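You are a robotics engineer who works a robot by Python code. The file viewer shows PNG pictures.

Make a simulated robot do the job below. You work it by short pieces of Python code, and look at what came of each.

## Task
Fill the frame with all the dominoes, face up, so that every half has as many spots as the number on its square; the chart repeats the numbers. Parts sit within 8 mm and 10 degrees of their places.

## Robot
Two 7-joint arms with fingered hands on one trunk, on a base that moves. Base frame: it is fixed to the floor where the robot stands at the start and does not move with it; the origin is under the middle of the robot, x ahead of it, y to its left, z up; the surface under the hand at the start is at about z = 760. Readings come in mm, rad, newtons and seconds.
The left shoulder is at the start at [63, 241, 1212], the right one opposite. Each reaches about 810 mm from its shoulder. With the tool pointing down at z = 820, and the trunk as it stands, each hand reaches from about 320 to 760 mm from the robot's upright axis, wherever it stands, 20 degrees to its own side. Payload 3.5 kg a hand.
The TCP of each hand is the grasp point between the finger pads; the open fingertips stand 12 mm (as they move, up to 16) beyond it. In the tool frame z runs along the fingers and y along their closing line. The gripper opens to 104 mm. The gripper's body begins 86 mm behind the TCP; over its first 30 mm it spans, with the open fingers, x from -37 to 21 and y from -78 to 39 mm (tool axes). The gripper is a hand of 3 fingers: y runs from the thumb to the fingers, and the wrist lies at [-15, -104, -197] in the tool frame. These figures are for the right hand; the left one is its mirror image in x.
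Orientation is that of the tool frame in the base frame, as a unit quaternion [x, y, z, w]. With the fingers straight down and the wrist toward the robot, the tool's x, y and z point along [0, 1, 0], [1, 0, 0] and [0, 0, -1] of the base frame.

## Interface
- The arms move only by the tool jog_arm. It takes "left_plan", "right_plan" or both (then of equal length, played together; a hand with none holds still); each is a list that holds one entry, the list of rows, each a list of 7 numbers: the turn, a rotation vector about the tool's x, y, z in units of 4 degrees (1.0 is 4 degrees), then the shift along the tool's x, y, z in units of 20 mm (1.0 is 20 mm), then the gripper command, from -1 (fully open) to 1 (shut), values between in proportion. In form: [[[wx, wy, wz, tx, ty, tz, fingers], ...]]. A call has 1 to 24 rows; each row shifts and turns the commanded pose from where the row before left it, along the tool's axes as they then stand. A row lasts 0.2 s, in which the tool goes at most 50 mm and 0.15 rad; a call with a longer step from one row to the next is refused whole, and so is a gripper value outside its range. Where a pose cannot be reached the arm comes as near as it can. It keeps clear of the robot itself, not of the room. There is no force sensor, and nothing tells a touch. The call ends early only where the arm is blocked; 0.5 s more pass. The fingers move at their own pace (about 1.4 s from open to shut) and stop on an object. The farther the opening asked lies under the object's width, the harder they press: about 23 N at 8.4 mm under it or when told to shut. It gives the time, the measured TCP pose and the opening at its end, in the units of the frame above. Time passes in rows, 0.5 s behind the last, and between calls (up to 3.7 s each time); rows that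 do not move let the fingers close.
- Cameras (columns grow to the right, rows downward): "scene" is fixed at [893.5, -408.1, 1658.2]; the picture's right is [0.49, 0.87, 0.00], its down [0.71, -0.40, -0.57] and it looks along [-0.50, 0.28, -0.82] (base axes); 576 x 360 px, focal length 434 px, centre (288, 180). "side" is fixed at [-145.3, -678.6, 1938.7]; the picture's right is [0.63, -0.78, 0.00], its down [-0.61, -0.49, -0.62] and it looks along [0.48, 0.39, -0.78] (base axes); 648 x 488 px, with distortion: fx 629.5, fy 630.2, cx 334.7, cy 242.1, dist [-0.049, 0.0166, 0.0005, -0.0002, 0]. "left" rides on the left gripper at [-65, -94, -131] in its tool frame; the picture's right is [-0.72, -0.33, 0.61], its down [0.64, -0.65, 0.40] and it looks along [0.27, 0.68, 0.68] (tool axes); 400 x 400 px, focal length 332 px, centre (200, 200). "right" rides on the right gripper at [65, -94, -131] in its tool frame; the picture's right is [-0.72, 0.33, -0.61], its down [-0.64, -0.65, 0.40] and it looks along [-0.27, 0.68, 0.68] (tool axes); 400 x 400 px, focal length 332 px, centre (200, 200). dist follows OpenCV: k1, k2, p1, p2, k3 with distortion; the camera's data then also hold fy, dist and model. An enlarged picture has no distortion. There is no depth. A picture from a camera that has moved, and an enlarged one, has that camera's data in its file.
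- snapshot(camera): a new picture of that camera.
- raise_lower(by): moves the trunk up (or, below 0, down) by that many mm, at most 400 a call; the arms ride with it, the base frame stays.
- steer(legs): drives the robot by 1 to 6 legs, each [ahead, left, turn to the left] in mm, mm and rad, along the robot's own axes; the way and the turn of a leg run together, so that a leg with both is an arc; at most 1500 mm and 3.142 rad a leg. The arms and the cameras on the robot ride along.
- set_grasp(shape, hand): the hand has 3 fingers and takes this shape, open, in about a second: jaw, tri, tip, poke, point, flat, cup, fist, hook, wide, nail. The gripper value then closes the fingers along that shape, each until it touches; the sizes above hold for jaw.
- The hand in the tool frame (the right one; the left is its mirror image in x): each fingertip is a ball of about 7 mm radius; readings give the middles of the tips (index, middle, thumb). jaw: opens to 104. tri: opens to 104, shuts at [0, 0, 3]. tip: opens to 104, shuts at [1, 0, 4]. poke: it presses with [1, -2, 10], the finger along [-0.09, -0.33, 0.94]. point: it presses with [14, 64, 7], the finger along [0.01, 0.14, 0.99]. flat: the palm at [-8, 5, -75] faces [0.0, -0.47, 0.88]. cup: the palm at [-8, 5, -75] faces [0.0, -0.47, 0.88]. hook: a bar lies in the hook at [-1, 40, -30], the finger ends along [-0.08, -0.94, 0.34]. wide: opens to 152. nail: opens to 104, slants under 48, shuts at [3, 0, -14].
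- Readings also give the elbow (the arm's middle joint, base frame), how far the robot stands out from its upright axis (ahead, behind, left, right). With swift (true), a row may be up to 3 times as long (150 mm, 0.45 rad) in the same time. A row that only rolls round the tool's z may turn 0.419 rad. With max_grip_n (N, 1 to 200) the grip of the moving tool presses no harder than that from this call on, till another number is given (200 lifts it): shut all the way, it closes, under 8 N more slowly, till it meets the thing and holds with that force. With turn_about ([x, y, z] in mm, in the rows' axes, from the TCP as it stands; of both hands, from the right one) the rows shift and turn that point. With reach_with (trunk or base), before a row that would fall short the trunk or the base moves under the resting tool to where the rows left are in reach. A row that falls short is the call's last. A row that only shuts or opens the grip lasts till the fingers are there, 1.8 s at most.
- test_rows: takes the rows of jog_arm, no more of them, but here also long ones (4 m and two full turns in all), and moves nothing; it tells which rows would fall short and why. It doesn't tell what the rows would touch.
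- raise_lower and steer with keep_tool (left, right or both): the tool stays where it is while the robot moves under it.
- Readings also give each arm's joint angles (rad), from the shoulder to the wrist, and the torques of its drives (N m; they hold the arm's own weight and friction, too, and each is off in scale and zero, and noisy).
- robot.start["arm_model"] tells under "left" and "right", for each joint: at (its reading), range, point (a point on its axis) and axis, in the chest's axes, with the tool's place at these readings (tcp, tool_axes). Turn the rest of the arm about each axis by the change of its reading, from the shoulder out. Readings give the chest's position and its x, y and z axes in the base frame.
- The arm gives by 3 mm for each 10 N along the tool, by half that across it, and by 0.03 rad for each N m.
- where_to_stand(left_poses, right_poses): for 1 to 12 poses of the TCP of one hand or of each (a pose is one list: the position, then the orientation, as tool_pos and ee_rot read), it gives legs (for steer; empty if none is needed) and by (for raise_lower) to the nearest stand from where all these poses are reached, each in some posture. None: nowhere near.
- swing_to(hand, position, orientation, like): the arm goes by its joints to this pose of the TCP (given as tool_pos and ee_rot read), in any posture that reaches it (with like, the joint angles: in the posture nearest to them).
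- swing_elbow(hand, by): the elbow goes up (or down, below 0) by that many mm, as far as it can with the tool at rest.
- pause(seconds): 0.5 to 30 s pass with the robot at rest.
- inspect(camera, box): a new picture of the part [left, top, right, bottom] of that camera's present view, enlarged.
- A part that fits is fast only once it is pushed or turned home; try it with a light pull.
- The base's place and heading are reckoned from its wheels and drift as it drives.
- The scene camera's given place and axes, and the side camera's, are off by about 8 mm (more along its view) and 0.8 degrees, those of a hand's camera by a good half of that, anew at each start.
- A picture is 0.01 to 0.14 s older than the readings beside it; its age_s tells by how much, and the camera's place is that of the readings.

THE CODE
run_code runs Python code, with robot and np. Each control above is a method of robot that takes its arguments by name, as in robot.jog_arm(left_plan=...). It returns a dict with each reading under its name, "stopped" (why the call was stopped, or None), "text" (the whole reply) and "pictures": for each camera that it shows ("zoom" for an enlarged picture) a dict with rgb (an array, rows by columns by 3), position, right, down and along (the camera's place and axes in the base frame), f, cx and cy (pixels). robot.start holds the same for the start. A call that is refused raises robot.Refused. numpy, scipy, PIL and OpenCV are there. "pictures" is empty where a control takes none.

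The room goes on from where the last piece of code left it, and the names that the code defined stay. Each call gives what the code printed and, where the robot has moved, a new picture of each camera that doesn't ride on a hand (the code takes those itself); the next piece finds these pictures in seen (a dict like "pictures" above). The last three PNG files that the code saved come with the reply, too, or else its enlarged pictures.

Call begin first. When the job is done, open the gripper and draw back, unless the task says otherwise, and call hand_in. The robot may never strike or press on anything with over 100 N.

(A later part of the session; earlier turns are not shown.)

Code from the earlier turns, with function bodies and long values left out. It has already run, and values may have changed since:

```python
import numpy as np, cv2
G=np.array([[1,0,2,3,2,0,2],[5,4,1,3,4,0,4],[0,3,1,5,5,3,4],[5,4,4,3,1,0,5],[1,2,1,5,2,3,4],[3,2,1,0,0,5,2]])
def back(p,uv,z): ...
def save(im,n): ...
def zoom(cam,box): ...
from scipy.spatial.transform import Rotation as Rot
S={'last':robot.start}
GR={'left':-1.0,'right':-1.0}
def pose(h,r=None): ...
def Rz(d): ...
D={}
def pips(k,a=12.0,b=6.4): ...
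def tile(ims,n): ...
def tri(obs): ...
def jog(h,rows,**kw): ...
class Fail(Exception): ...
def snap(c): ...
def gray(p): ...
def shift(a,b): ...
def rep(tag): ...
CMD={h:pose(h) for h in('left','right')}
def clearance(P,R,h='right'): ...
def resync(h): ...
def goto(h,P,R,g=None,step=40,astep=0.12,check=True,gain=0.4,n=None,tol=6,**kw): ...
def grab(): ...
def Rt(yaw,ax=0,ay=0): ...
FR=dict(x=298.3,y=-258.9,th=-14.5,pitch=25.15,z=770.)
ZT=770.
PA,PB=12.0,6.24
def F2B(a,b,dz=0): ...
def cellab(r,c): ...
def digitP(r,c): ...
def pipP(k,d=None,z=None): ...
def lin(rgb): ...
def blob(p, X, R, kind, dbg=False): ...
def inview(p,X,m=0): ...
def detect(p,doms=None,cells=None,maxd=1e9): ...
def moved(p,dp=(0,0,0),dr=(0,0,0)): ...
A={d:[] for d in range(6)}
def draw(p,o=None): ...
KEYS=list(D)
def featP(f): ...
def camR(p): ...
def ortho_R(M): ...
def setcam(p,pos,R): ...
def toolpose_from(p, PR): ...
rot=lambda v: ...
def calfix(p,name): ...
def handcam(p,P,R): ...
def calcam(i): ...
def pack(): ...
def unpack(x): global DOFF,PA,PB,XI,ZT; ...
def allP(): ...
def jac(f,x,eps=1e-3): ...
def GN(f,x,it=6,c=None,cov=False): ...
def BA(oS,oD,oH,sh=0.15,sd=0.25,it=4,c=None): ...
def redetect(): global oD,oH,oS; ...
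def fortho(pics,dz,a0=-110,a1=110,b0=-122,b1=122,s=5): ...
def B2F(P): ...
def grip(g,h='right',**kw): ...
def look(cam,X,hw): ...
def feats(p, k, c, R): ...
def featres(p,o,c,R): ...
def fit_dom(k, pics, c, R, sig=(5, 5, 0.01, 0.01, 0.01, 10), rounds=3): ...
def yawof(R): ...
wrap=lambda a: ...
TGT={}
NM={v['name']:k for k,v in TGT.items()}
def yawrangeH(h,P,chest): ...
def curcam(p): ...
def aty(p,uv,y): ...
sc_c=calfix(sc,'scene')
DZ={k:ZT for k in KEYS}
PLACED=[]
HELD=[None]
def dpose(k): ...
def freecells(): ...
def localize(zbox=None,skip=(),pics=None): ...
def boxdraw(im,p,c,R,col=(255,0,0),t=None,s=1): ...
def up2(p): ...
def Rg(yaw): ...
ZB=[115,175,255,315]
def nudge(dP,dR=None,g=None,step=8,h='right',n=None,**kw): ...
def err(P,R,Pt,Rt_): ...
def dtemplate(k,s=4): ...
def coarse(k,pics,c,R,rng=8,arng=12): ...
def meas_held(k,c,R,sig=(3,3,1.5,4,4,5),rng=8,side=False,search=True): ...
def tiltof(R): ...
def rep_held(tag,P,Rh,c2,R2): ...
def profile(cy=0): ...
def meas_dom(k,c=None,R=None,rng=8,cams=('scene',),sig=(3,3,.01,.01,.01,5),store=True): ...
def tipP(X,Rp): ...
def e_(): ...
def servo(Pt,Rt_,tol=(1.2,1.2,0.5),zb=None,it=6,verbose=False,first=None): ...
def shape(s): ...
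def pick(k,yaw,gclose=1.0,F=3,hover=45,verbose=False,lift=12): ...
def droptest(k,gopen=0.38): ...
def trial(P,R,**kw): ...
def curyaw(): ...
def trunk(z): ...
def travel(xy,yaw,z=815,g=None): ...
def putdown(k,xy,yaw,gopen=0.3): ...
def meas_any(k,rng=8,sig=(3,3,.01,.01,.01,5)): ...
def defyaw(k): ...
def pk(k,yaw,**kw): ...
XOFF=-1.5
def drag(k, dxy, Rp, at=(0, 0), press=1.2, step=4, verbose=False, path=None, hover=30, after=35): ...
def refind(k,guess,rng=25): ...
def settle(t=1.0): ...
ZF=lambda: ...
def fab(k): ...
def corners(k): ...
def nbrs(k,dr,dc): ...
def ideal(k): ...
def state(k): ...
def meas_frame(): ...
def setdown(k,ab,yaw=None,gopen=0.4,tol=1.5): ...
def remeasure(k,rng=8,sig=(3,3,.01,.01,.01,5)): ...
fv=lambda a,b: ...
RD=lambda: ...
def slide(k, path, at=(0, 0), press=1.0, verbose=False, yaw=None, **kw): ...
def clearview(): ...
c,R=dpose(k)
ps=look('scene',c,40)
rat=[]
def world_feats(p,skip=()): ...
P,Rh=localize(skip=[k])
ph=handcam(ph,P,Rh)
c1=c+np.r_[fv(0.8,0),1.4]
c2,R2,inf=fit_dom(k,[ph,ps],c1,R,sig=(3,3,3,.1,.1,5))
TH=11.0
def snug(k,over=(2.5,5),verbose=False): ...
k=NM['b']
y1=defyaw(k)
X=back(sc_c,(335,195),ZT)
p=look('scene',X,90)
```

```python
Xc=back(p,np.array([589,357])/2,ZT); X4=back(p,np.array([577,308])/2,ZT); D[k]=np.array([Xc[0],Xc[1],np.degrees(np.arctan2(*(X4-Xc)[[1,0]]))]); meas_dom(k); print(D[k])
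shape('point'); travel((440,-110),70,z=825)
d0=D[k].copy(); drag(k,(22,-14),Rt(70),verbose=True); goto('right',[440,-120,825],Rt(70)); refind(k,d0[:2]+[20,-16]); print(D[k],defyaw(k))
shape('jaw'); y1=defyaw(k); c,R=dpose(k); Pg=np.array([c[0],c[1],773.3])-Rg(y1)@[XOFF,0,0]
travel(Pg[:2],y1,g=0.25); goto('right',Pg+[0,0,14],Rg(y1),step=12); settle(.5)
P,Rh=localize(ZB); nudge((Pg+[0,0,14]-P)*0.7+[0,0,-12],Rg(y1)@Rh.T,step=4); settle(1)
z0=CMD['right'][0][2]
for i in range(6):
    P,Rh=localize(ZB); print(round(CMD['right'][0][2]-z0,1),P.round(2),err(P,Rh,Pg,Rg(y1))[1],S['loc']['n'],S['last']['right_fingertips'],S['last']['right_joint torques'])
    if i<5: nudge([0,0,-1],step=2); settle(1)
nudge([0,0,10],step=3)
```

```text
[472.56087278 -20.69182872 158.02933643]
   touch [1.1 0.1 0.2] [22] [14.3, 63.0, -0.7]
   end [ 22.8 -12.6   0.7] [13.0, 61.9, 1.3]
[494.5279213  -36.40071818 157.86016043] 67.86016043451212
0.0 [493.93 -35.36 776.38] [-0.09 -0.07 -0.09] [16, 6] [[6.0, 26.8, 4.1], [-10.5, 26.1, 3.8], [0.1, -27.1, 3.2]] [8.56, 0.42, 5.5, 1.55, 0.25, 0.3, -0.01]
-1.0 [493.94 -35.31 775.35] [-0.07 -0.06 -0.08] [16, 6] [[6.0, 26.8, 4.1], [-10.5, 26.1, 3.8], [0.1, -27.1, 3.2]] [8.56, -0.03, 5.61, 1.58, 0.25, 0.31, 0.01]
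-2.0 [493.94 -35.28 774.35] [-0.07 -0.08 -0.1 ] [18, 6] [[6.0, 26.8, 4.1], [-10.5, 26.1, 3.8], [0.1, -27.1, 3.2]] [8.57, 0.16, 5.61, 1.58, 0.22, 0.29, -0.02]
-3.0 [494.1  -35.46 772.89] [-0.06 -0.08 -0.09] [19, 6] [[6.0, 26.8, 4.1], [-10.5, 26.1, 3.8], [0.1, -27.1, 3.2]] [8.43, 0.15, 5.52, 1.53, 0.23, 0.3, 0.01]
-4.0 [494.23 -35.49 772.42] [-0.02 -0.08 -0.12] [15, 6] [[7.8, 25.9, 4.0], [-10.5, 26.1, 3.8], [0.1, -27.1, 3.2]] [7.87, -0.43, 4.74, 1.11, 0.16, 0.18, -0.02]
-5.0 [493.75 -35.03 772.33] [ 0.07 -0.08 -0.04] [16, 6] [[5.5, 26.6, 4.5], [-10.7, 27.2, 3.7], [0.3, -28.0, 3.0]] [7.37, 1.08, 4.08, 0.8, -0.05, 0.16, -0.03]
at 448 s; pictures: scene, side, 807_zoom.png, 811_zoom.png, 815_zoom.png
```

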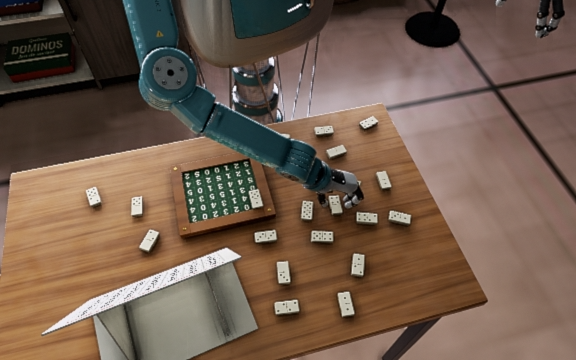

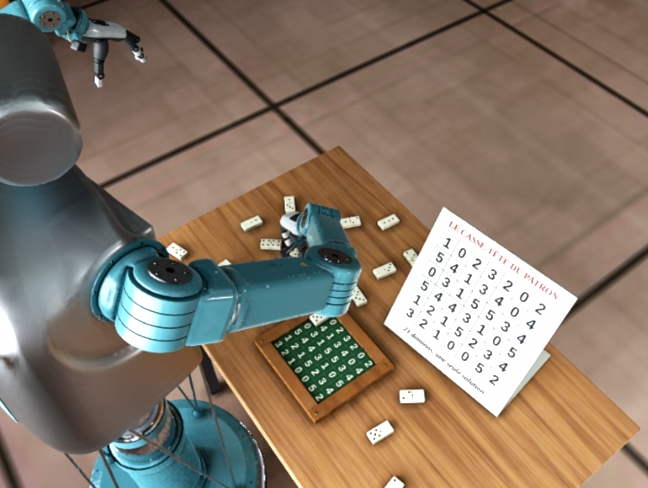

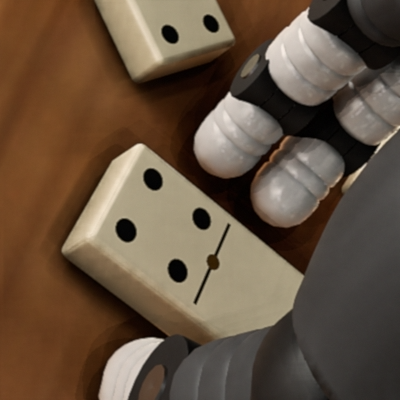

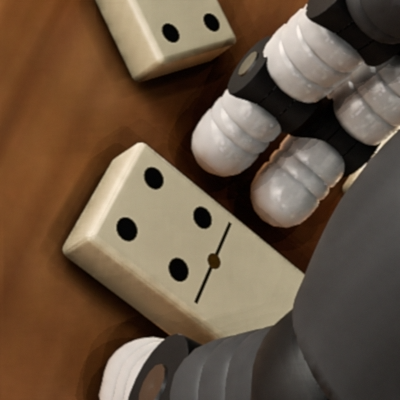

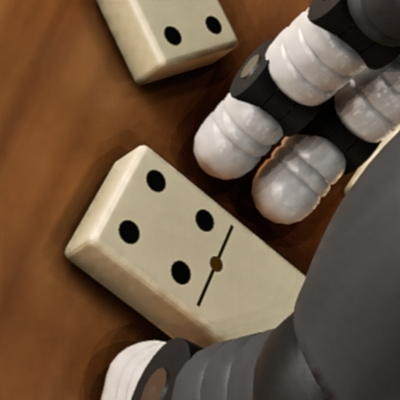

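```python
ZG=14.2
def servo_z(Pg,Rh0,zb,verbose=False):
    # come down until the hand is within the band just above nail contact
    for i in range(7):
        P,Rh=localize(zb); e=P-Pg; ea=np.degrees(Rot.from_matrix(Rh@Rh0.T).magnitude())
        if verbose: print('   servo',e.round(2),round(ea,2),S['loc']['n'],S['loc']['med'])
        if np.abs(e[:2]).max()<1.5 and -0.25<e[2]<0.4 and ea<0.8: break
        if i==6: break
        d=-0.7*e
        if np.abs(e[:2]).max()<1.0: d[:2]=0
        if e[2]<=-0.25: d[2]=0.8
        nudge(d,Rh0@Rh.T if ea>0.5 else None,step=3); settle(0.7)
    return P,Rh
def pick(k,yaw,gclose=1.0,F=3,hover=45,verbose=False,lift=12):
    c,R=dpose(k); Rh0=Rg(yaw); wide=abs(np.cos(np.radians(yaw-D[k][2])))>0.7
    Pg=np.array([c[0],c[1],DZ[k]-TH+ZG])-Rh0@[-2.5 if wide else XOFF,0,0]
    goto('right',Pg+[0,0,hover],Rh0,g=-0.22 if wide else 0.25)
    goto('right',Pg+[0,0,14],Rh0,step=12,check=False); settle(0.5)
    P,Rh=localize(ZB)
    if np.abs(P-Pg-[0,0,14]).max()>6: raise Fail(f'off {P-Pg}')
    nudge((Pg+[0,0,14]-P)*0.7+[0,0,-12.8],Rh0@Rh.T,step=4); settle(0.7)
    P,Rh=servo_z(Pg,Rh0,ZB,verbose)
    r=grip(gclose,max_grip_n=F); HELD[0]=k; settle(0.7)
    nudge([0,0,lift],step=2); settle(1.0)
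    m=meas_held(k,c+[0,0,lift-0.5],R,sig=(3,3,3,6,6,5)); S['m']=m; S['ih']=(m[1].T@(m[2]-m[0]),m[1].T@m[3])
    rep_held(f'picked {k} dz={P[2]-Pg[2]:.1f}',*m)
    if sum(S['inf']['n'])<4 or m[2][2]<DZ[k]+lift-4: raise Fail('pick check')
    return m
def shake(k):
    g=GR['right']; jog('right',[[0,0,0,s*0.75,0,0,g] for s in(1,-1,-1,1)*3]); settle(2)
    m=S['m']; m=meas_held(k,m[2],m[3],sig=(3,3,3,6,6,5)); rep_held('   shaken',*m); return m
def release_here(k,m):
    nudge([0,0,ZT-m[2][2]+0.2],step=2); settle(.7); grip(0.3); HELD[0]=None; settle(.5); nudge([0,0,14],step=4)
    meas_dom(k,np.array([*m[2][:2],ZT]),Rz(yawof(m[3])))
for gc,F in((1,2.5),(0.62,200),(1,6)):
    pick(k,defyaw(k),gclose=gc,F=F,hover=15,lift=4); m=shake(k); release_here(k,m)
```

```text
picked (0, 4) dz=-0.1 w 20.1 [[5.9, 15.7, 3.2], [-10.8, 16.4, 3.9], [0.0, -19.4, 2.4]] | tcp [491.9 -34.9 776.3] dom [492.87 -37.32 773.15] 157.2 tilt [ 0.2 -0.6] | inhand [-1.76 -1.88  3.15] 0.6 [8, 9] 0.25 1.84
   shaken w 20.1 [[5.9, 15.7, 3.2], [-10.8, 16.4, 3.9], [0.0, -19.4, 2.4]] | tcp [490.6 -33.6 777. ] dom [491.64 -36.05 773.88] 157.3 tilt [ 0.1 -0.6] | inhand [-1.89 -1.84  3.13] 0.5 [8, 9] 0.24 1.73
picked (0, 4) dz=-0.2 w 20.4 [[5.6, 16.7, 4.5], [-10.2, 17.1, 4.2], [0.0, -17.2, 3.6]] | tcp [491.8 -37.8 776.2] dom [492.32 -38.6  773.17] 158.0 tilt [-0.6  1.5] | inhand [-0.79 -0.54  3.01] -0.8 [8, 9] 0.48 1.81
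   shaken w 20.8 [[6.5, 16.3, 3.7], [-10.2, 17.1, 4.2], [0.0, -18.7, 2.9]] | tcp [491.6 -38.9 777.6] dom [492.13 -40.38 774.79] 157.5 tilt [0.2 0.6] | inhand [-1.03 -1.17  2.82] -0.2 [8, 9] 0.27 1.35
picked (0, 4) dz=-0.2 w 18.8 [[6.3, 16.3, 3.7], [-11.3, 14.9, 4.3], [0.5, -19.2, 2.9]] | tcp [489.7 -37.5 777. ] dom [491.36 -39.5  774.  ] 157.4 tilt [1.4 0.2] | inhand [-2.23 -1.25  3.03] 0.8 [8, 9] 0.26 1.58
   shaken w 18.7 [[6.3, 16.3, 3.7], [-11.3, 14.9, 4.3], [0.5, -19.2, 2.9]] | tcp [491.5 -38.9 777.6] dom [493.13 -40.98 774.63] 157.3 tilt [-0.5 -0. ] | inhand [-2.25 -1.34  2.93] 1.0 [8, 9] 0.21 1.78
at 502 s; pictures: scene, side, 910_zoom.png, 911_zoom.png, 917_zoom.png
```

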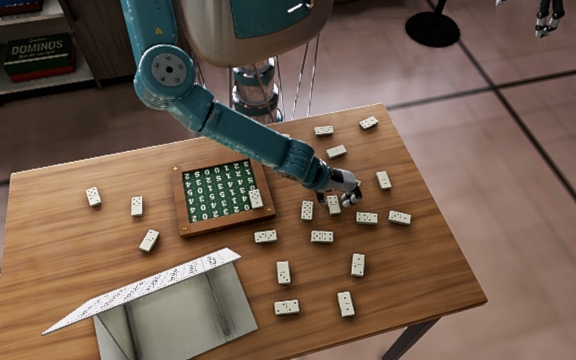

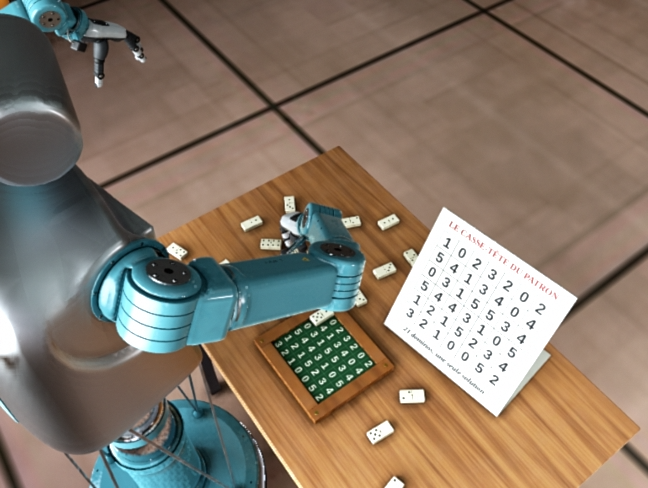

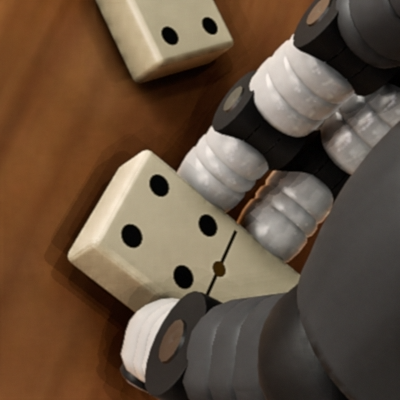

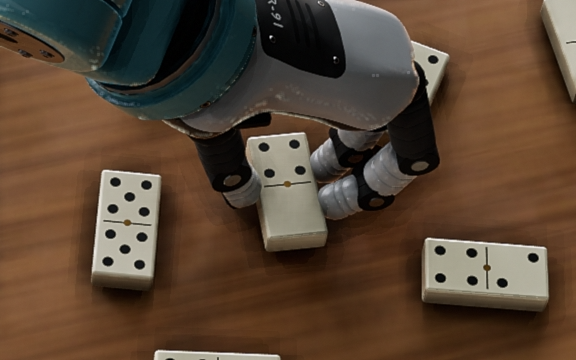

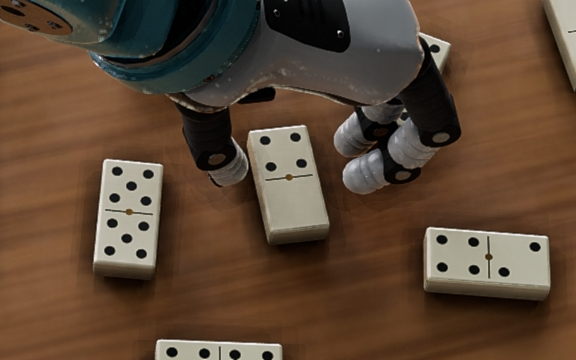

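```python
def pk(k,yaw,**kw): return pick(k,yaw,gclose=1,F=4,**kw)
def check_hold():
    w=S['last']['right_gripper_width']
    if HELD[0] is not None and w<12: raise Fail(f'lost the domino, width {w}')
def travel(xy,yaw,z=808,g=None):
    slow=HELD[0] is not None
    P=CMD['right'][0]
    if P[2]<z-6: goto('right',[P[0],P[1],z],CMD['right'][1],step=8 if slow else 15,check=False)
    P=CMD['right'][0]; y0=curyaw(); n=int(max(1,np.ceil(abs(yaw-y0)/100),np.ceil(np.linalg.norm(P[:2]-xy)/(350 if slow else 500))))
    for i in range(1,n+1):
        goto('right',[*(P[:2]+(np.array(xy)-P[:2])*i/n),z],Rg(y0+(yaw-y0)*i/n),g=g,step=16 if slow else 28,astep=0.08 if slow else 0.12); check_hold()
def update_ih(k):
    t,Rl=S['ih']; P,Rh=pose('right')
    m=meas_held(k,P+Rh@t,Rh@Rl,sig=(3,3,3,6,6,5),rng=5)
    if sum(S['inf']['n'])<4 or S['inf']['rms']>2.5: raise Fail(f"hold check {S['inf']['n']} {S['inf']['rms']}")
    t2=m[1].T@(m[2]-m[0]); 
    if np.abs(t2-t).max()>0.8: print('   in-hand moved',(t2-t).round(2))
    S['ih']=(t2,m[1].T@m[3]); S['m']=m; return m
def aim(k,ab,yaw,dz=0):
    t,Rl=S['ih']; T=TGT[k]; dy=wrap(T['yaw']+FR['th']-yawof(Rg(yaw)@Rl))
    if k[0]==k[1] and abs(dy)>90: dy=wrap(dy+180)
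    if abs(dy)>12: raise Fail(f'orientation {dy}')
    Rh0=Rg(yaw+dy); return F2B(*ab,TH+dz)-Rh0@t,Rh0,yaw+dy
def setdown(k,ab,yaw=None,gopen=0.4,tol=1.5):
    if yaw is None: yaw=FR['th']+(90 if TGT[k]['vert'] else 0)
    Pt,Rh0,y=aim(k,ab,yaw); travel(Pt[:2],y,z=812)
    goto('right',Pt+[0,0,18],Rh0,step=8,check=False); settle(0.7)
    m=update_ih(k); Pt,Rh0,y=aim(k,ab,yaw); t,Rl=S['ih']
    P,Rh=servo(Pt+[0,0,18],Rh0,tol=(tol,tol,2),it=4,first=m[:2])
    nudge((Pt+[0,0,18]-P)*0.5+[0,0,-17.5],step=3); settle(0.7)
    P,Rh=localize(); dz=P[2]-Pt[2]
    if dz>1.2: nudge([0,0,-dz*0.7],step=2); settle(0.7); P,Rh=localize(); dz=P[2]-Pt[2]
    if dz>2.5: raise Fail(f'set-down blocked {dz}')
    grip(gopen); HELD[0]=None; settle(0.5)
    nudge([0,0,14],step=4); nudge([0,0,22],step=15)
    c=P+Rh@t; DZ[k]=ZF(); D[k]=np.array([c[0],c[1],yawof(Rh@Rl)]); PLACED.append(k)
    print(f'set dz={dz:.1f}',S['loc']['n'],S['loc']['med'])
pk(k,defyaw(k),hover=15)
setdown(k,ideal(k)+[-5,-28]); remeasure(k); snug(k,verbose=True); remeasure(NM['a']); print(meas_frame())
```

```text
picked (0, 4) dz=0.2 w 20.0 [[5.9, 13.8, 4.2], [-11.4, 14.7, 4.4], [1.1, -21.5, 3.4]] | tcp [490.2 -39.4 784.9] dom [490.93 -43.14 781.55] 159.3 tilt [-0.3 -0.2] | inhand [-2.09 -3.12  3.37] -1.5 [8, 9] 0.31 1.79
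set dz=0.1 [15] 1.21
   b(0, 4): from packed (-5.22,-28.47) yaw +0.6 | from square (-4.3,-27.2) [9] 0.26
   touch [ 0.5  1.2 -0. ] [31] [14.3, 63.2, -0.5]
   end [16.3 30.4 -0.6] [13.6, 63.4, 0.3]
   b(0, 4): from packed (+0.02,-0.06) yaw -0.0 | from square (+0.9,+1.2) [9] 0.31
   a(1, 5): from packed (+0.00,-0.03) yaw -0.0 | from square (+0.9,+0.5) [11] 0.24
(22, array([-0.03, -0.02]))
at 542 s; pictures: scene, side, 977_zoom.png, 978_zoom.png, 979_zoom.png
```

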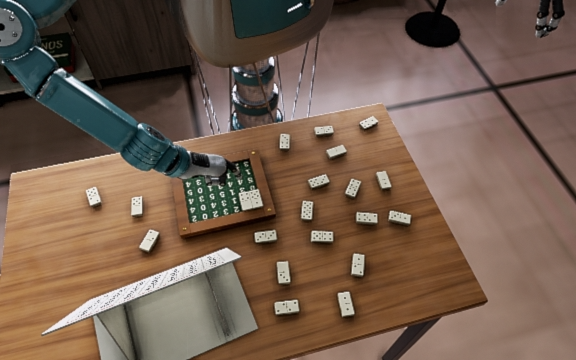

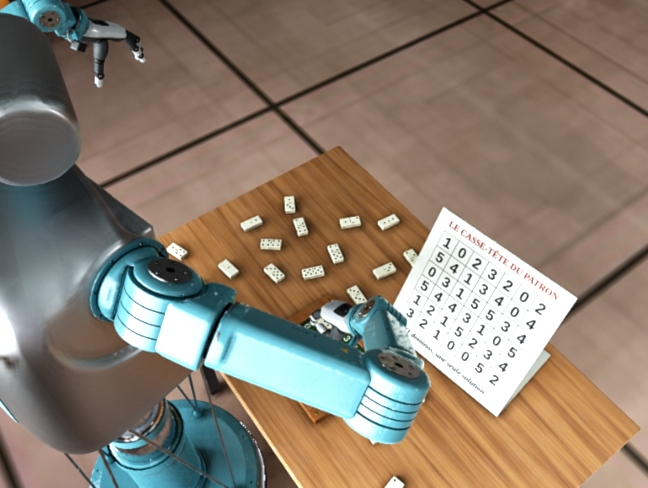

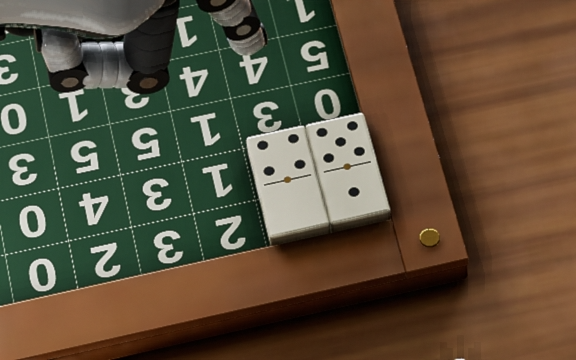

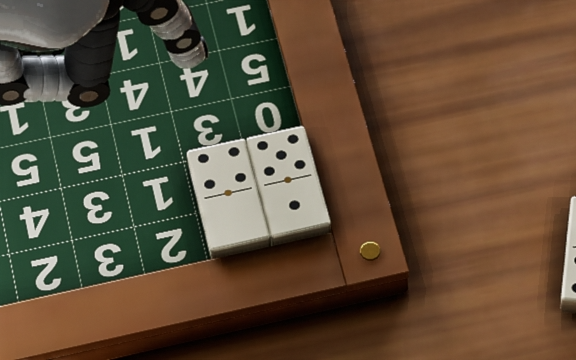

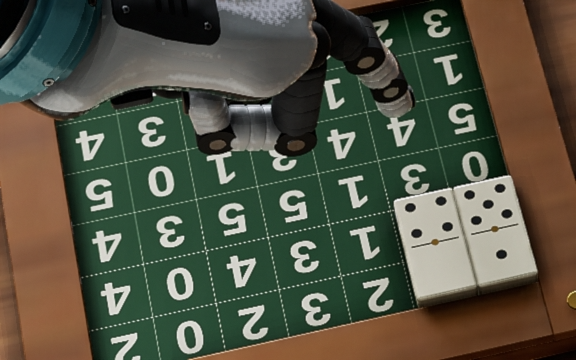

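```python
def fetch(k,yaw,tz=None,via=(450,-100)):
    shape('jaw'); wide=abs(np.cos(np.radians(yaw-D[k][2])))>0.7
    if tz: travel(via,min(max(yaw,10),80),z=815); trunk(tz)
    travel(D[k][:2],yaw,g=-0.22 if wide else 0.25); pk(k,yaw,hover=30)
    if tz: travel(via,min(max(yaw,10),80)); trunk(1285); check_hold()
def off_side(): return 27.5-S['ih'][0][1]
k=NM['c']; fetch(k,defyaw(k),tz=1160); setdown(k,ideal(k)+[-5,-off_side()]); remeasure(k); snug(k)
k=NM['d']; print(defyaw(k)); fetch(k,defyaw(k)); setdown(k,ideal(k)+[-5,-off_side()]); remeasure(k); snug(k); print(meas_frame())
```

```text
picked (1, 2) dz=-0.0 w 22.5 [[6.1, 17.3, 3.8], [-9.7, 17.0, 4.1], [-0.7, -18.4, 3.4]] | tcp [647.2 -76.7 785.5] dom [647.31 -77.84 782.61] -40.3 tilt [ 0.  -0.9] | inhand [-0.78 -0.82  2.91] 1.3 [5, 8] 0.19 1.31
Traceback (most recent call last):
  File "code50", line 8, in <module>
    k=NM['c']; fetch(k,defyaw(k),tz=1160); setdown(k,ideal(k)+[-5,-off_side()]); remeasure(k); snug(k)
                                           ~~~~~~~^^^^^^^^^^^^^^^^^^^^^^^^^^^^^
  File "code49", line 27, in setdown
    Pt,Rh0,y=aim(k,ab,yaw); travel(Pt[:2],y,z=812)
                            ~~~~~~^^^^^^^^^^^^^^^^
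  File "code49", line 12, in travel
    goto('right',[*(P[:2]+(np.array(xy)-P[:2])*i/n),z],Rg(y0+(yaw-y0)*i/n),g=g,step=16 if slow else 28,astep=0.08 if slow else 0.12); check_hold()
                                                                                                                                      ~~~~~~~~~~^^
  File "code49", line 5, in check_hold
    if HELD[0] is not None and w<12: raise Fail(f'lost the domino, width {w}')
                                     ^^^^^^^^^^^^^^^^^^^^^^^^^^^^^^^^^^^^^^^^^
Fail: lost the domino, width 0.0
at 569 s; pictures: scene, side, 998_zoom.png, 1004_zoom.png, 1005_zoom.png
```

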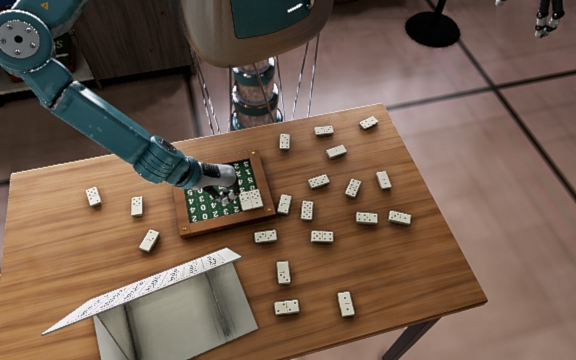

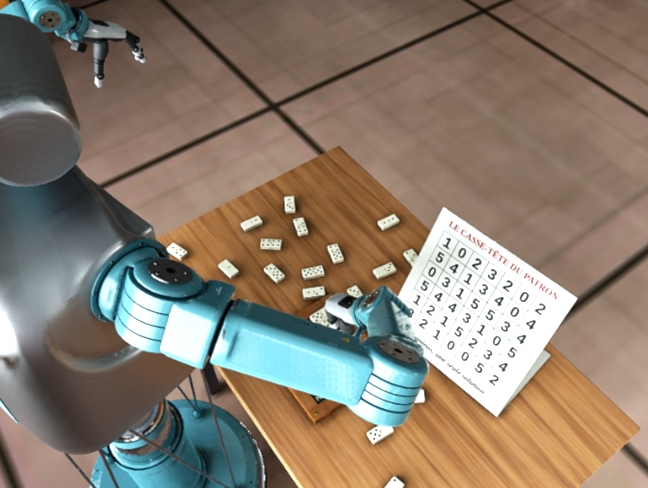

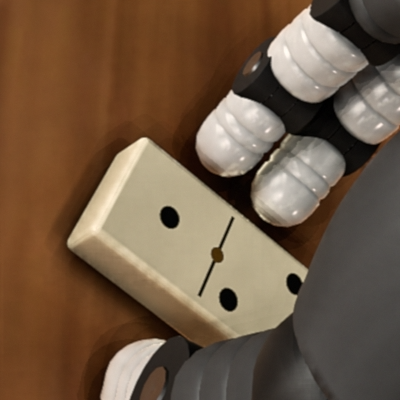

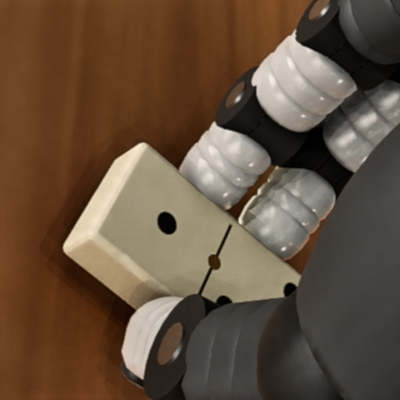

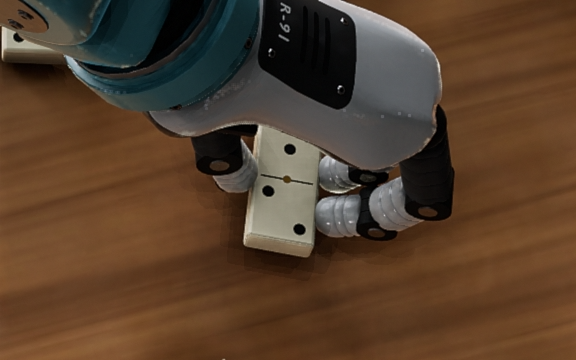

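```python
HELD[0]=None; X=back(sc_c,(284,204),ZT); print(X)
p=look('scene',X,70); save(up2(p),'a.png')
for j in[(5,5),(3,3),NM['a'],NM['b']]:
    d0=D[j].copy(); meas_dom(j); print(j,(D[j]-d0).round(2))
print(meas_frame())
best=None
for a0 in(-40,140):
    c,R,s_=coarse(k,[p],X,Rz(a0),10,21); print(a0,c,yawof(R),s_)
    if best is None or s_>best[2]: best=(c,R,s_)
meas_dom(k,best[0],best[1]); print(D[k],B2F([*D[k][:2],ZT]),defyaw(k))
```

```text
[ 433.34948313 -143.56538468  769.56658929]
(5, 5) [0. 0. 0.]
(3, 3) [ 0.05 -0.   -0.04]
(1, 5) [-0.  0.  0.]
(0, 4) [-0.   -0.01 -0.  ]
(11, array([-0.02, -0.01]))
-40 [ 433.0543246  -141.63525996  769.56658929] -41.5 0.89
140 [ 441.87667316 -141.09566201  769.56658929] 138.49999999999997 0.46
[ 433.19333338 -141.63336432  -41.9390267 ] [ 74.43073382 139.59621626  -1.00123749] 48.060973301594515
at 569 s; pictures: a.png
```

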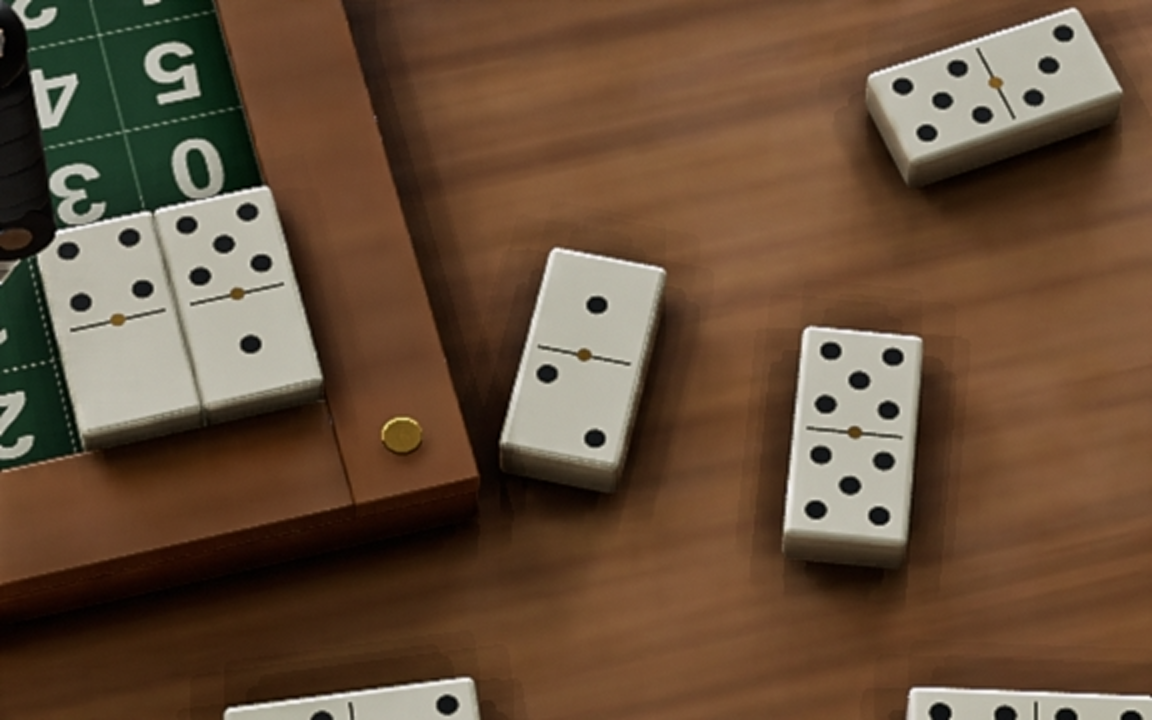

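```python
shape('point'); travel((400,-190),70,z=825)
d0=D[k].copy(); drag(k,(-66,50),Rt(70),step=6); goto('right',[310,-150,825],Rt(70)); refind(k,d0[:2]+[-67,47]); print(D[k],defyaw(k))
shape('jaw'); travel(D[k][:2],defyaw(k),g=0.25)
def qheld(tag):
    # quick in-hand look, hand camera only
    z=handcam(zoom('right',ZB),np.zeros(3),np.eye(3)); t,Rl=S['ih']; r=S['last']
    c,R,inf=fit_dom(HELD[0],[z],t,Rl,sig=(1,1,.6,3,3,3))
    print(tag,r['time'],'w',r['right_gripper_width'],r['right_fingertips'],c.round(2),np.degrees(Rot.from_matrix(R@Rl.T).as_rotvec()).round(1),inf['n']); return z
pick(k,defyaw(k),gclose=1,F=4,hover=20,lift=4); Z=[]
for i in range(12):
    if i%3==2: settle(3)
    else: nudge([4*(-1)**i,0,0],step=2)
    Z.append(qheld(i)['rgb'])
    if S['last']['right_gripper_width']<10: break
save(tile(Z,4),'a.png')
```

```text
[366.41209564 -89.39088124 -42.51094246] 47.489057538917706
picked (1, 2) dz=-0.2 w 18.2 [[7.3, 15.2, 4.5], [-11.0, 15.6, 4.1], [-0.2, -20.1, 3.1]] | tcp [366.1 -87.2 776.1] dom [365.65 -89.87 772.69] -40.9 tilt [-0.3 -0.6] | inhand [-1.49 -2.24  3.41] -1.7 [5, 8] 0.26 1.38
0 599.7 w 16.6 [[6.6, 14.5, 4.9], [-11.0, 15.6, 4.1], [0.9, -20.5, 2.6]] [-1.   -2.34  3.47] [-0.9 -0.9  2.2] [5]
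1 600.4 w 17.0 [[6.6, 14.5, 4.9], [-11.0, 15.6, 4.1], [0.9, -20.5, 2.6]] [-1.02 -2.36  3.46] [-0.8 -0.9  2.2] [5]
2 603.4 w 18.9 [[5.5, 13.9, 4.5], [-11.0, 15.6, 4.1], [-0.9, -21.8, 4.0]] [-2.16 -2.67  3.45] [-0.   0.7 -1.1] [5]
3 604.1 w 18.1 [[5.3, 14.9, 4.6], [-11.0, 15.6, 4.1], [0.5, -20.0, 3.0]] [-1.47 -2.62  3.51] [-0.8 -0.3  0.6] [5]
4 604.7 w 18.1 [[5.3, 14.9, 4.6], [-11.0, 15.6, 4.1], [0.5, -20.0, 3.0]] [-1.48 -2.62  3.51] [-0.8 -0.3  0.6] [5]
5 607.7 w 18.1 [[5.3, 14.9, 4.6], [-11.0, 15.6, 4.1], [0.5, -20.0, 3.0]] [-1.47 -2.62  3.51] [-0.8 -0.3  0.6] [5]
6 608.4 w 18.1 [[5.3, 14.9, 4.6], [-11.0, 15.6, 4.1], [0.5, -20.0, 3.0]] [-1.47 -2.63  3.51] [-0.7 -0.3  0.6] [5]
7 609.0 w 18.1 [[5.3, 14.9, 4.6], [-11.0, 15.6, 4.1], [0.5, -20.0, 3.0]] [-1.47 -2.62  3.52] [-0.8 -0.3  0.6] [5]
8 612.0 w 17.1 [[5.3, 14.9, 4.6], [-11.2, 14.9, 4.5], [0.8, -20.3, 3.4]] [-1.03 -2.52  3.53] [-1.6 -0.9  3.2] [5]
9 613.0 w 18.4 [[5.3, 14.9, 4.6], [-10.5, 16.1, 4.1], [1.5, -19.4, 3.7]] [-1.26 -2.27  3.38] [-0.8 -1.1  2.6] [5]
10 613.8 w 17.5 [[5.3, 14.9, 4.6], [-10.5, 16.1, 4.1], [-0.5, -20.5, 2.4]] [-1.64 -2.42  3.4 ] [-0.9 -0.9  1.2] [5]
11 616.8 w 17.0 [[5.3, 14.9, 4.6], [-10.5, 16.1, 4.1], [-0.5, -20.5, 2.4]] [-1.74 -2.42  3.42] [-1.1 -0.7  0.7] [5]
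at 617 s; pictures: scene, side, a.png
```

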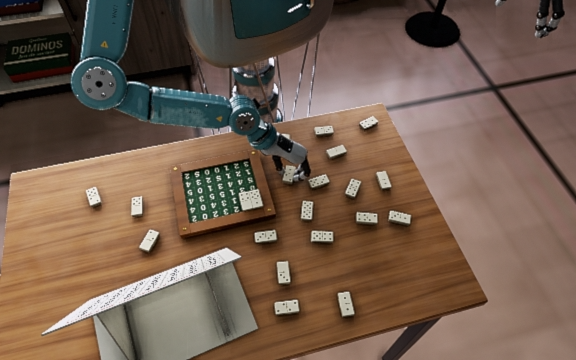

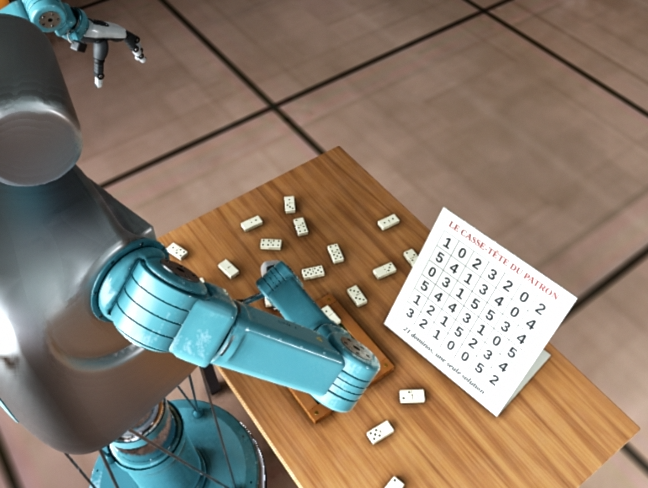

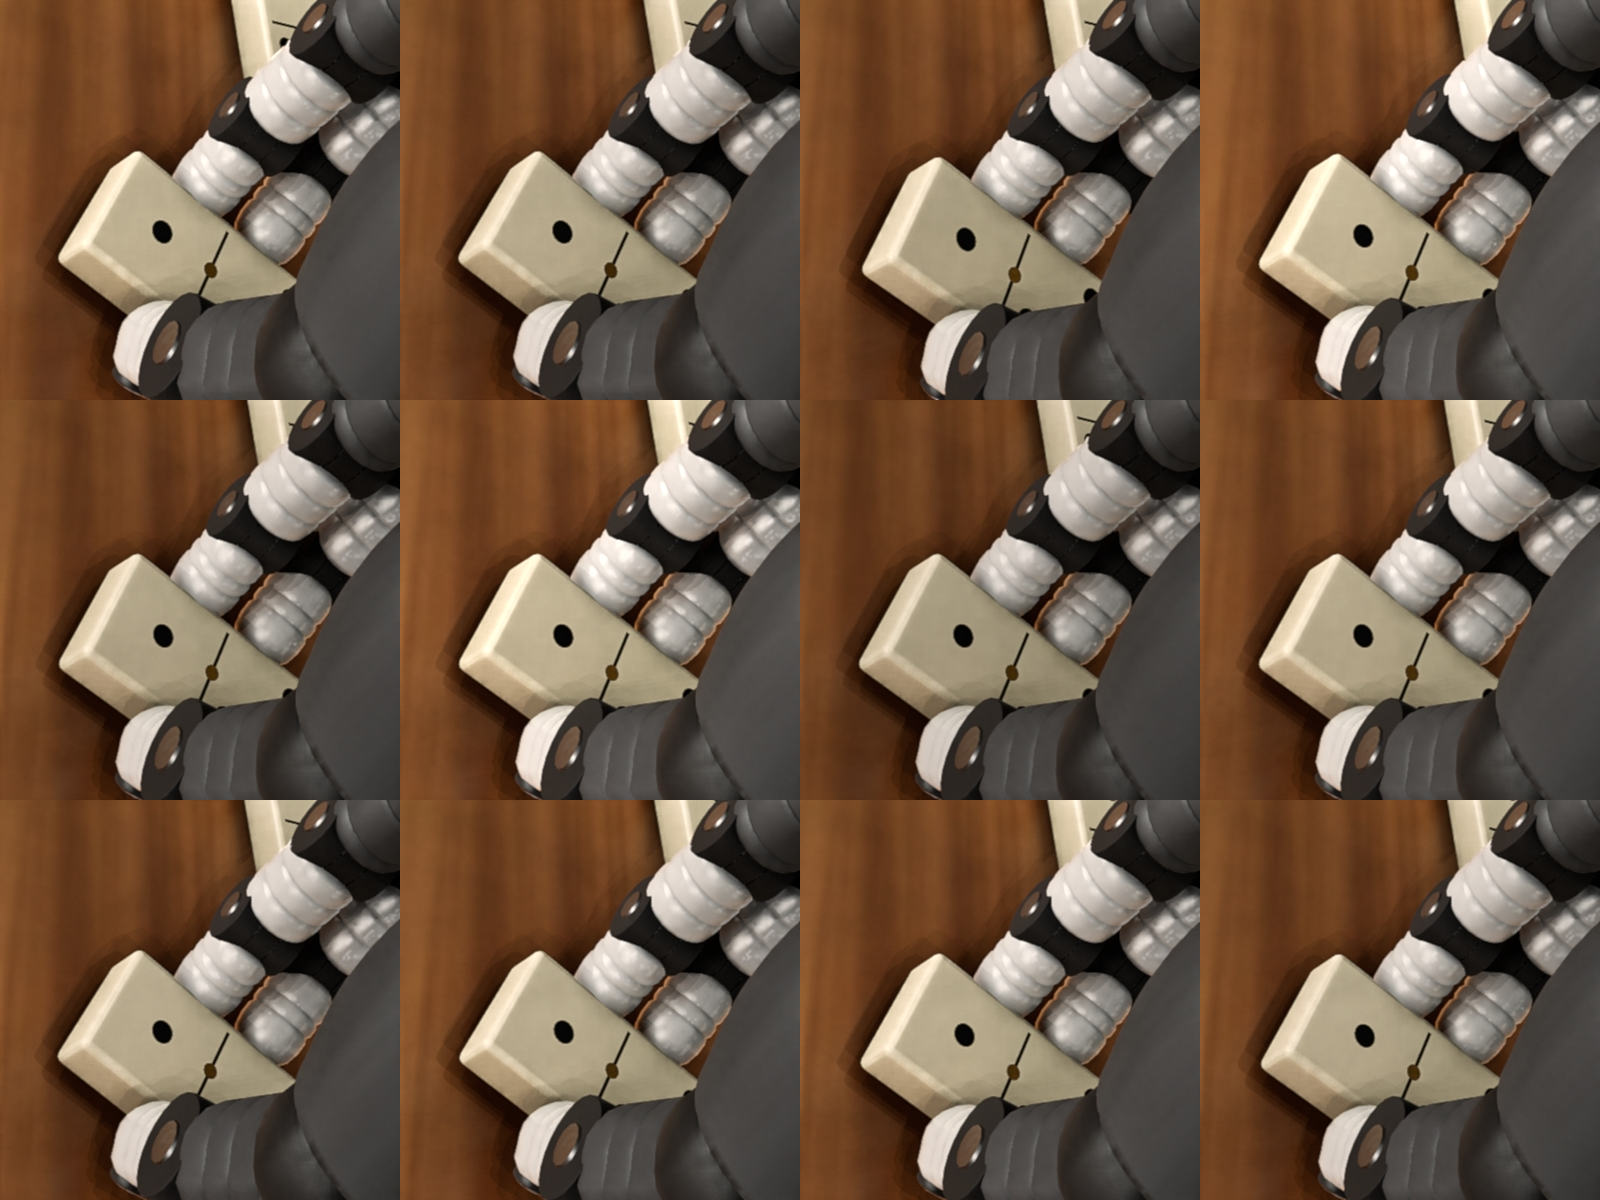

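```python
m=meas_held(k,S['m'][2],S['m'][3],sig=(3,3,3,6,6,5)); release_here(k,m)
pick(k,defyaw(k),gclose=0.63,F=200,hover=15,lift=4); Z=[]
for i in range(15):
    if i%3==2: settle(3)
    elif i<8: nudge([4*(-1)**i,0,0],step=2)
    else: jog('right',[[0,0,s*1.5,s*0.75,0,0,GR['right']] for s in(1,-1,-1,1)*3])
    Z.append(qheld(i)['rgb'])
    if S['last']['right_gripper_width']<10: break
save(tile(Z[::2],4),'a.png')
```

```text
picked (1, 2) dz=-0.1 w 19.4 [[6.2, 16.1, 3.5], [-10.9, 16.0, 3.8], [-0.3, -20.2, 2.5]] | tcp [364.6 -88.4 776.9] dom [363.6  -89.98 773.71] -41.4 tilt [-0.2 -0.4] | inhand [-0.33 -1.87  3.16] 0.1 [5, 8] 0.43 1.39
0 631.6 w 20.0 [[6.0, 14.7, 3.8], [-10.9, 16.0, 3.8], [-0.3, -20.2, 2.5]] [-0.47 -2.14  3.18] [-0.  -0.9 -0.7] [5]
1 632.5 w 19.6 [[5.9, 16.3, 4.4], [-10.9, 16.0, 3.8], [-0.3, -20.2, 2.5]] [-0.32 -2.02  3.23] [ 0.1  1.  -0.1] [5]
2 635.5 w 20.5 [[5.3, 15.0, 3.7], [-10.9, 16.0, 3.8], [-0.3, -20.2, 2.5]] [-0.47 -1.92  3.13] [ 0.1 -0.9 -0.9] [5]
3 636.3 w 20.5 [[5.3, 15.0, 3.7], [-10.9, 16.0, 3.8], [-0.3, -20.2, 2.5]] [-0.46 -1.93  3.13] [ 0.1 -0.9 -0.9] [5]
4 637.1 w 20.5 [[5.3, 15.0, 3.7], [-10.9, 16.0, 3.8], [-0.3, -20.2, 2.5]] [-0.47 -1.92  3.13] [ 0.1 -0.9 -0.9] [5]
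5 640.1 w 20.5 [[5.3, 15.0, 3.7], [-10.9, 16.0, 3.8], [-0.3, -20.2, 2.5]] [-0.47 -1.93  3.13] [ 0.2 -0.9 -0.9] [5]
6 640.9 w 20.5 [[5.3, 15.0, 3.7], [-10.9, 16.0, 3.8], [-0.3, -20.2, 2.5]] [-0.47 -1.93  3.13] [ 0.2 -0.9 -0.9] [5]
7 641.6 w 20.5 [[5.3, 15.0, 3.7], [-10.9, 16.0, 3.8], [-0.3, -20.2, 2.5]] [-0.47 -1.93  3.13] [ 0.2 -0.9 -0.9] [5]
8 644.6 w 19.1 [[5.3, 15.0, 3.7], [-10.4, 16.4, 3.6], [-0.3, -20.2, 2.5]] [-0.39 -2.13  3.26] [-0.1  0.8 -0.1] [5]
9 647.6 w 20.6 [[5.3, 15.0, 3.7], [-11.5, 15.7, 4.5], [-0.3, -20.2, 2.5]] [-0.32 -2.15  3.26] [ 0.5  0.8 -1.1] [5]
10 650.5 w 20.8 [[6.2, 15.6, 3.6], [-10.0, 16.1, 4.0], [-0.4, -18.9, 2.8]] [ 0.33 -1.8   3.24] [0.3 0.2 0. ] [5]
11 653.5 w 20.6 [[5.7, 15.6, 3.5], [-10.6, 16.4, 3.9], [0.5, -20.7, 3.4]] [ 0.06 -2.64  3.42] [-0.  -0.5 -1. ] [5]
12 656.5 w 18.4 [[5.7, 15.6, 3.5], [-10.6, 16.4, 3.9], [0.5, -20.7, 3.4]] [ 0.51 -3.18  3.64] [-0.4 -0.3 -0.9] [5]
13 659.2 w 18.2 [[6.1, 16.5, 4.7], [-10.6, 16.4, 3.9], [0.1, -20.0, 2.9]] [ 1.09 -2.68  3.6 ] [-0.4 -0.2 -0.3] [5]
14 662.2 w 18.2 [[6.1, 16.5, 4.7], [-10.6, 16.4, 3.9], [0.1, -20.0, 2.9]] [ 1.   -2.89  3.66] [-0.5 -0.2 -0.6] [5]
at 662 s; pictures: scene, side, a.png
```

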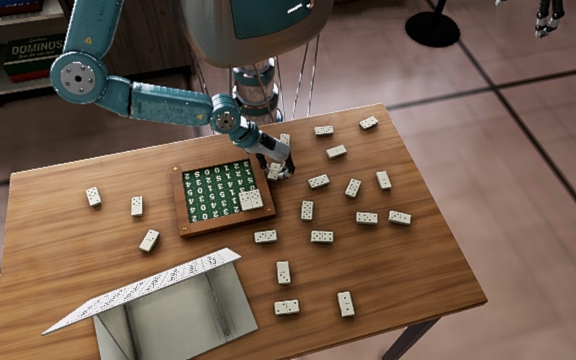

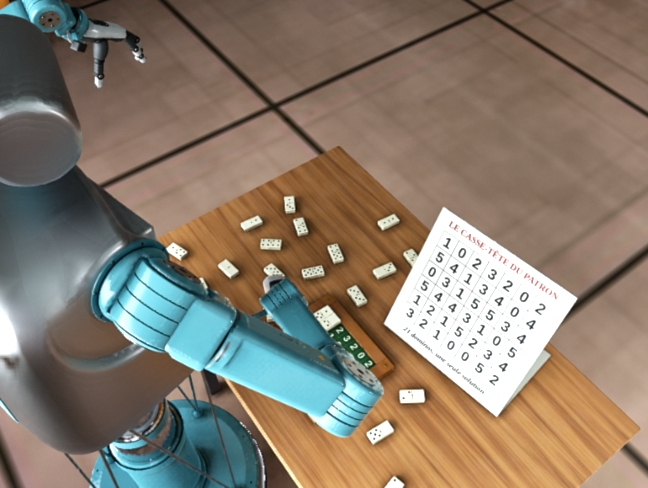

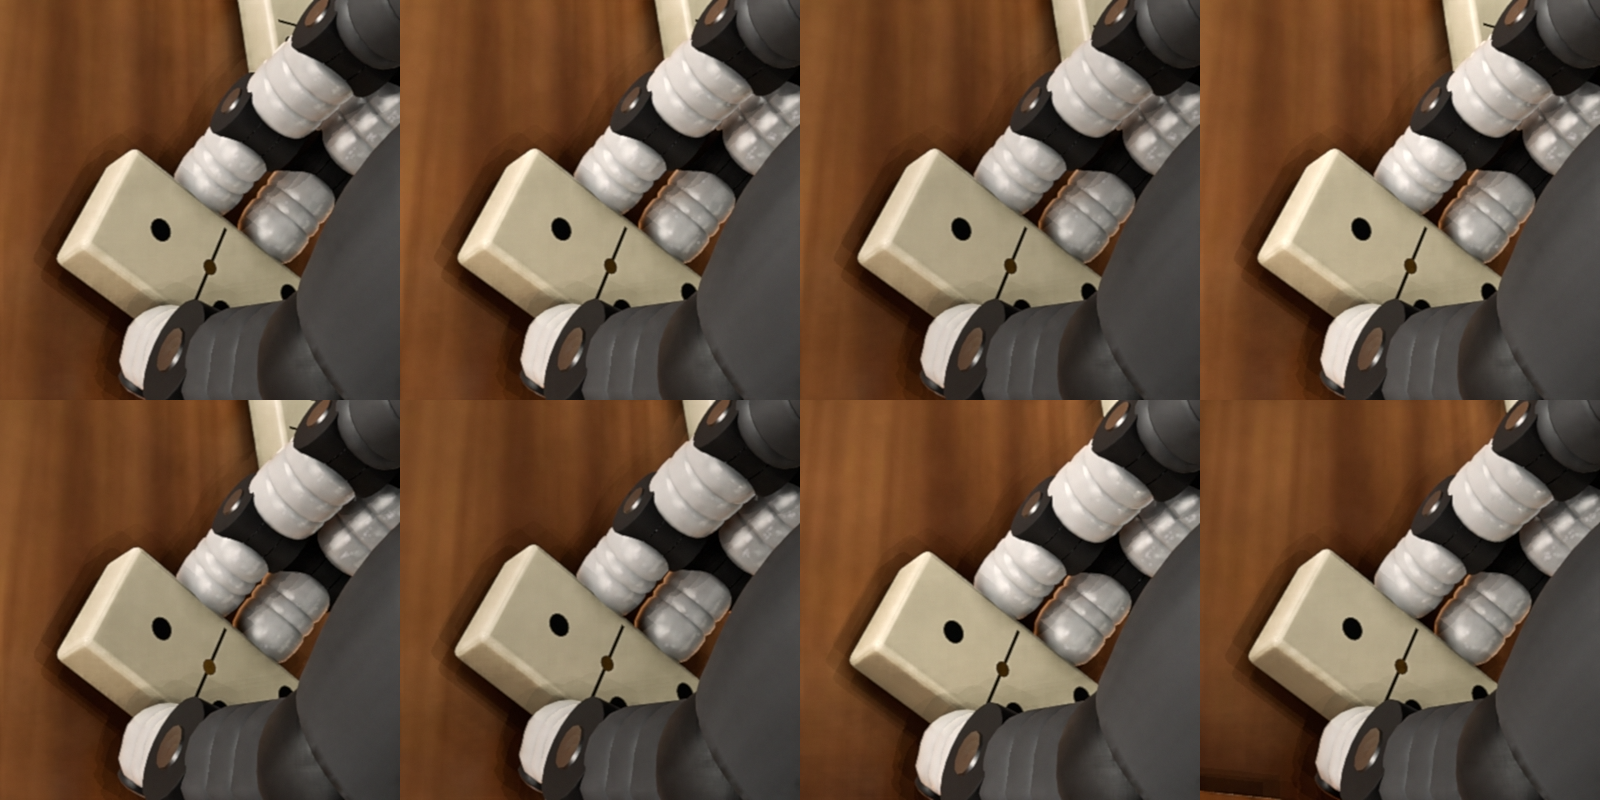

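```python
resync('right'); P,Rh=localize(); print(P,B2F(P),S['loc'],S['last']['right_joint torques'])
p=look('scene',P,60); save(up2(p),'a.png'); print(meas_frame())
for j in PLACED: remeasure(j)
```

```text
[ 340.93312632 -116.47795088  776.80083997] [-21.19366255 140.44205927   6.23301319] {'n': [11], 'med': 0.12, 'sg': array([0.02, 0.03, 0.04]), 'd': array([ 0.3,  0.7, -0.4, -0.7, -0.6, -0.4])} [4.52, 4.34, 4.92, 3.72, -0.13, 0.36, 0.01]
(32, array([-0.02, -0.02]))
   a(1, 5): from packed (+0.00,-0.03) yaw -0.0 | from square (+0.9,+0.5) [11] 0.26
   b(0, 4): from packed (+0.02,-0.07) yaw -0.0 | from square (+0.9,+1.2) [9] 0.28
at 662 s; pictures: a.png
```

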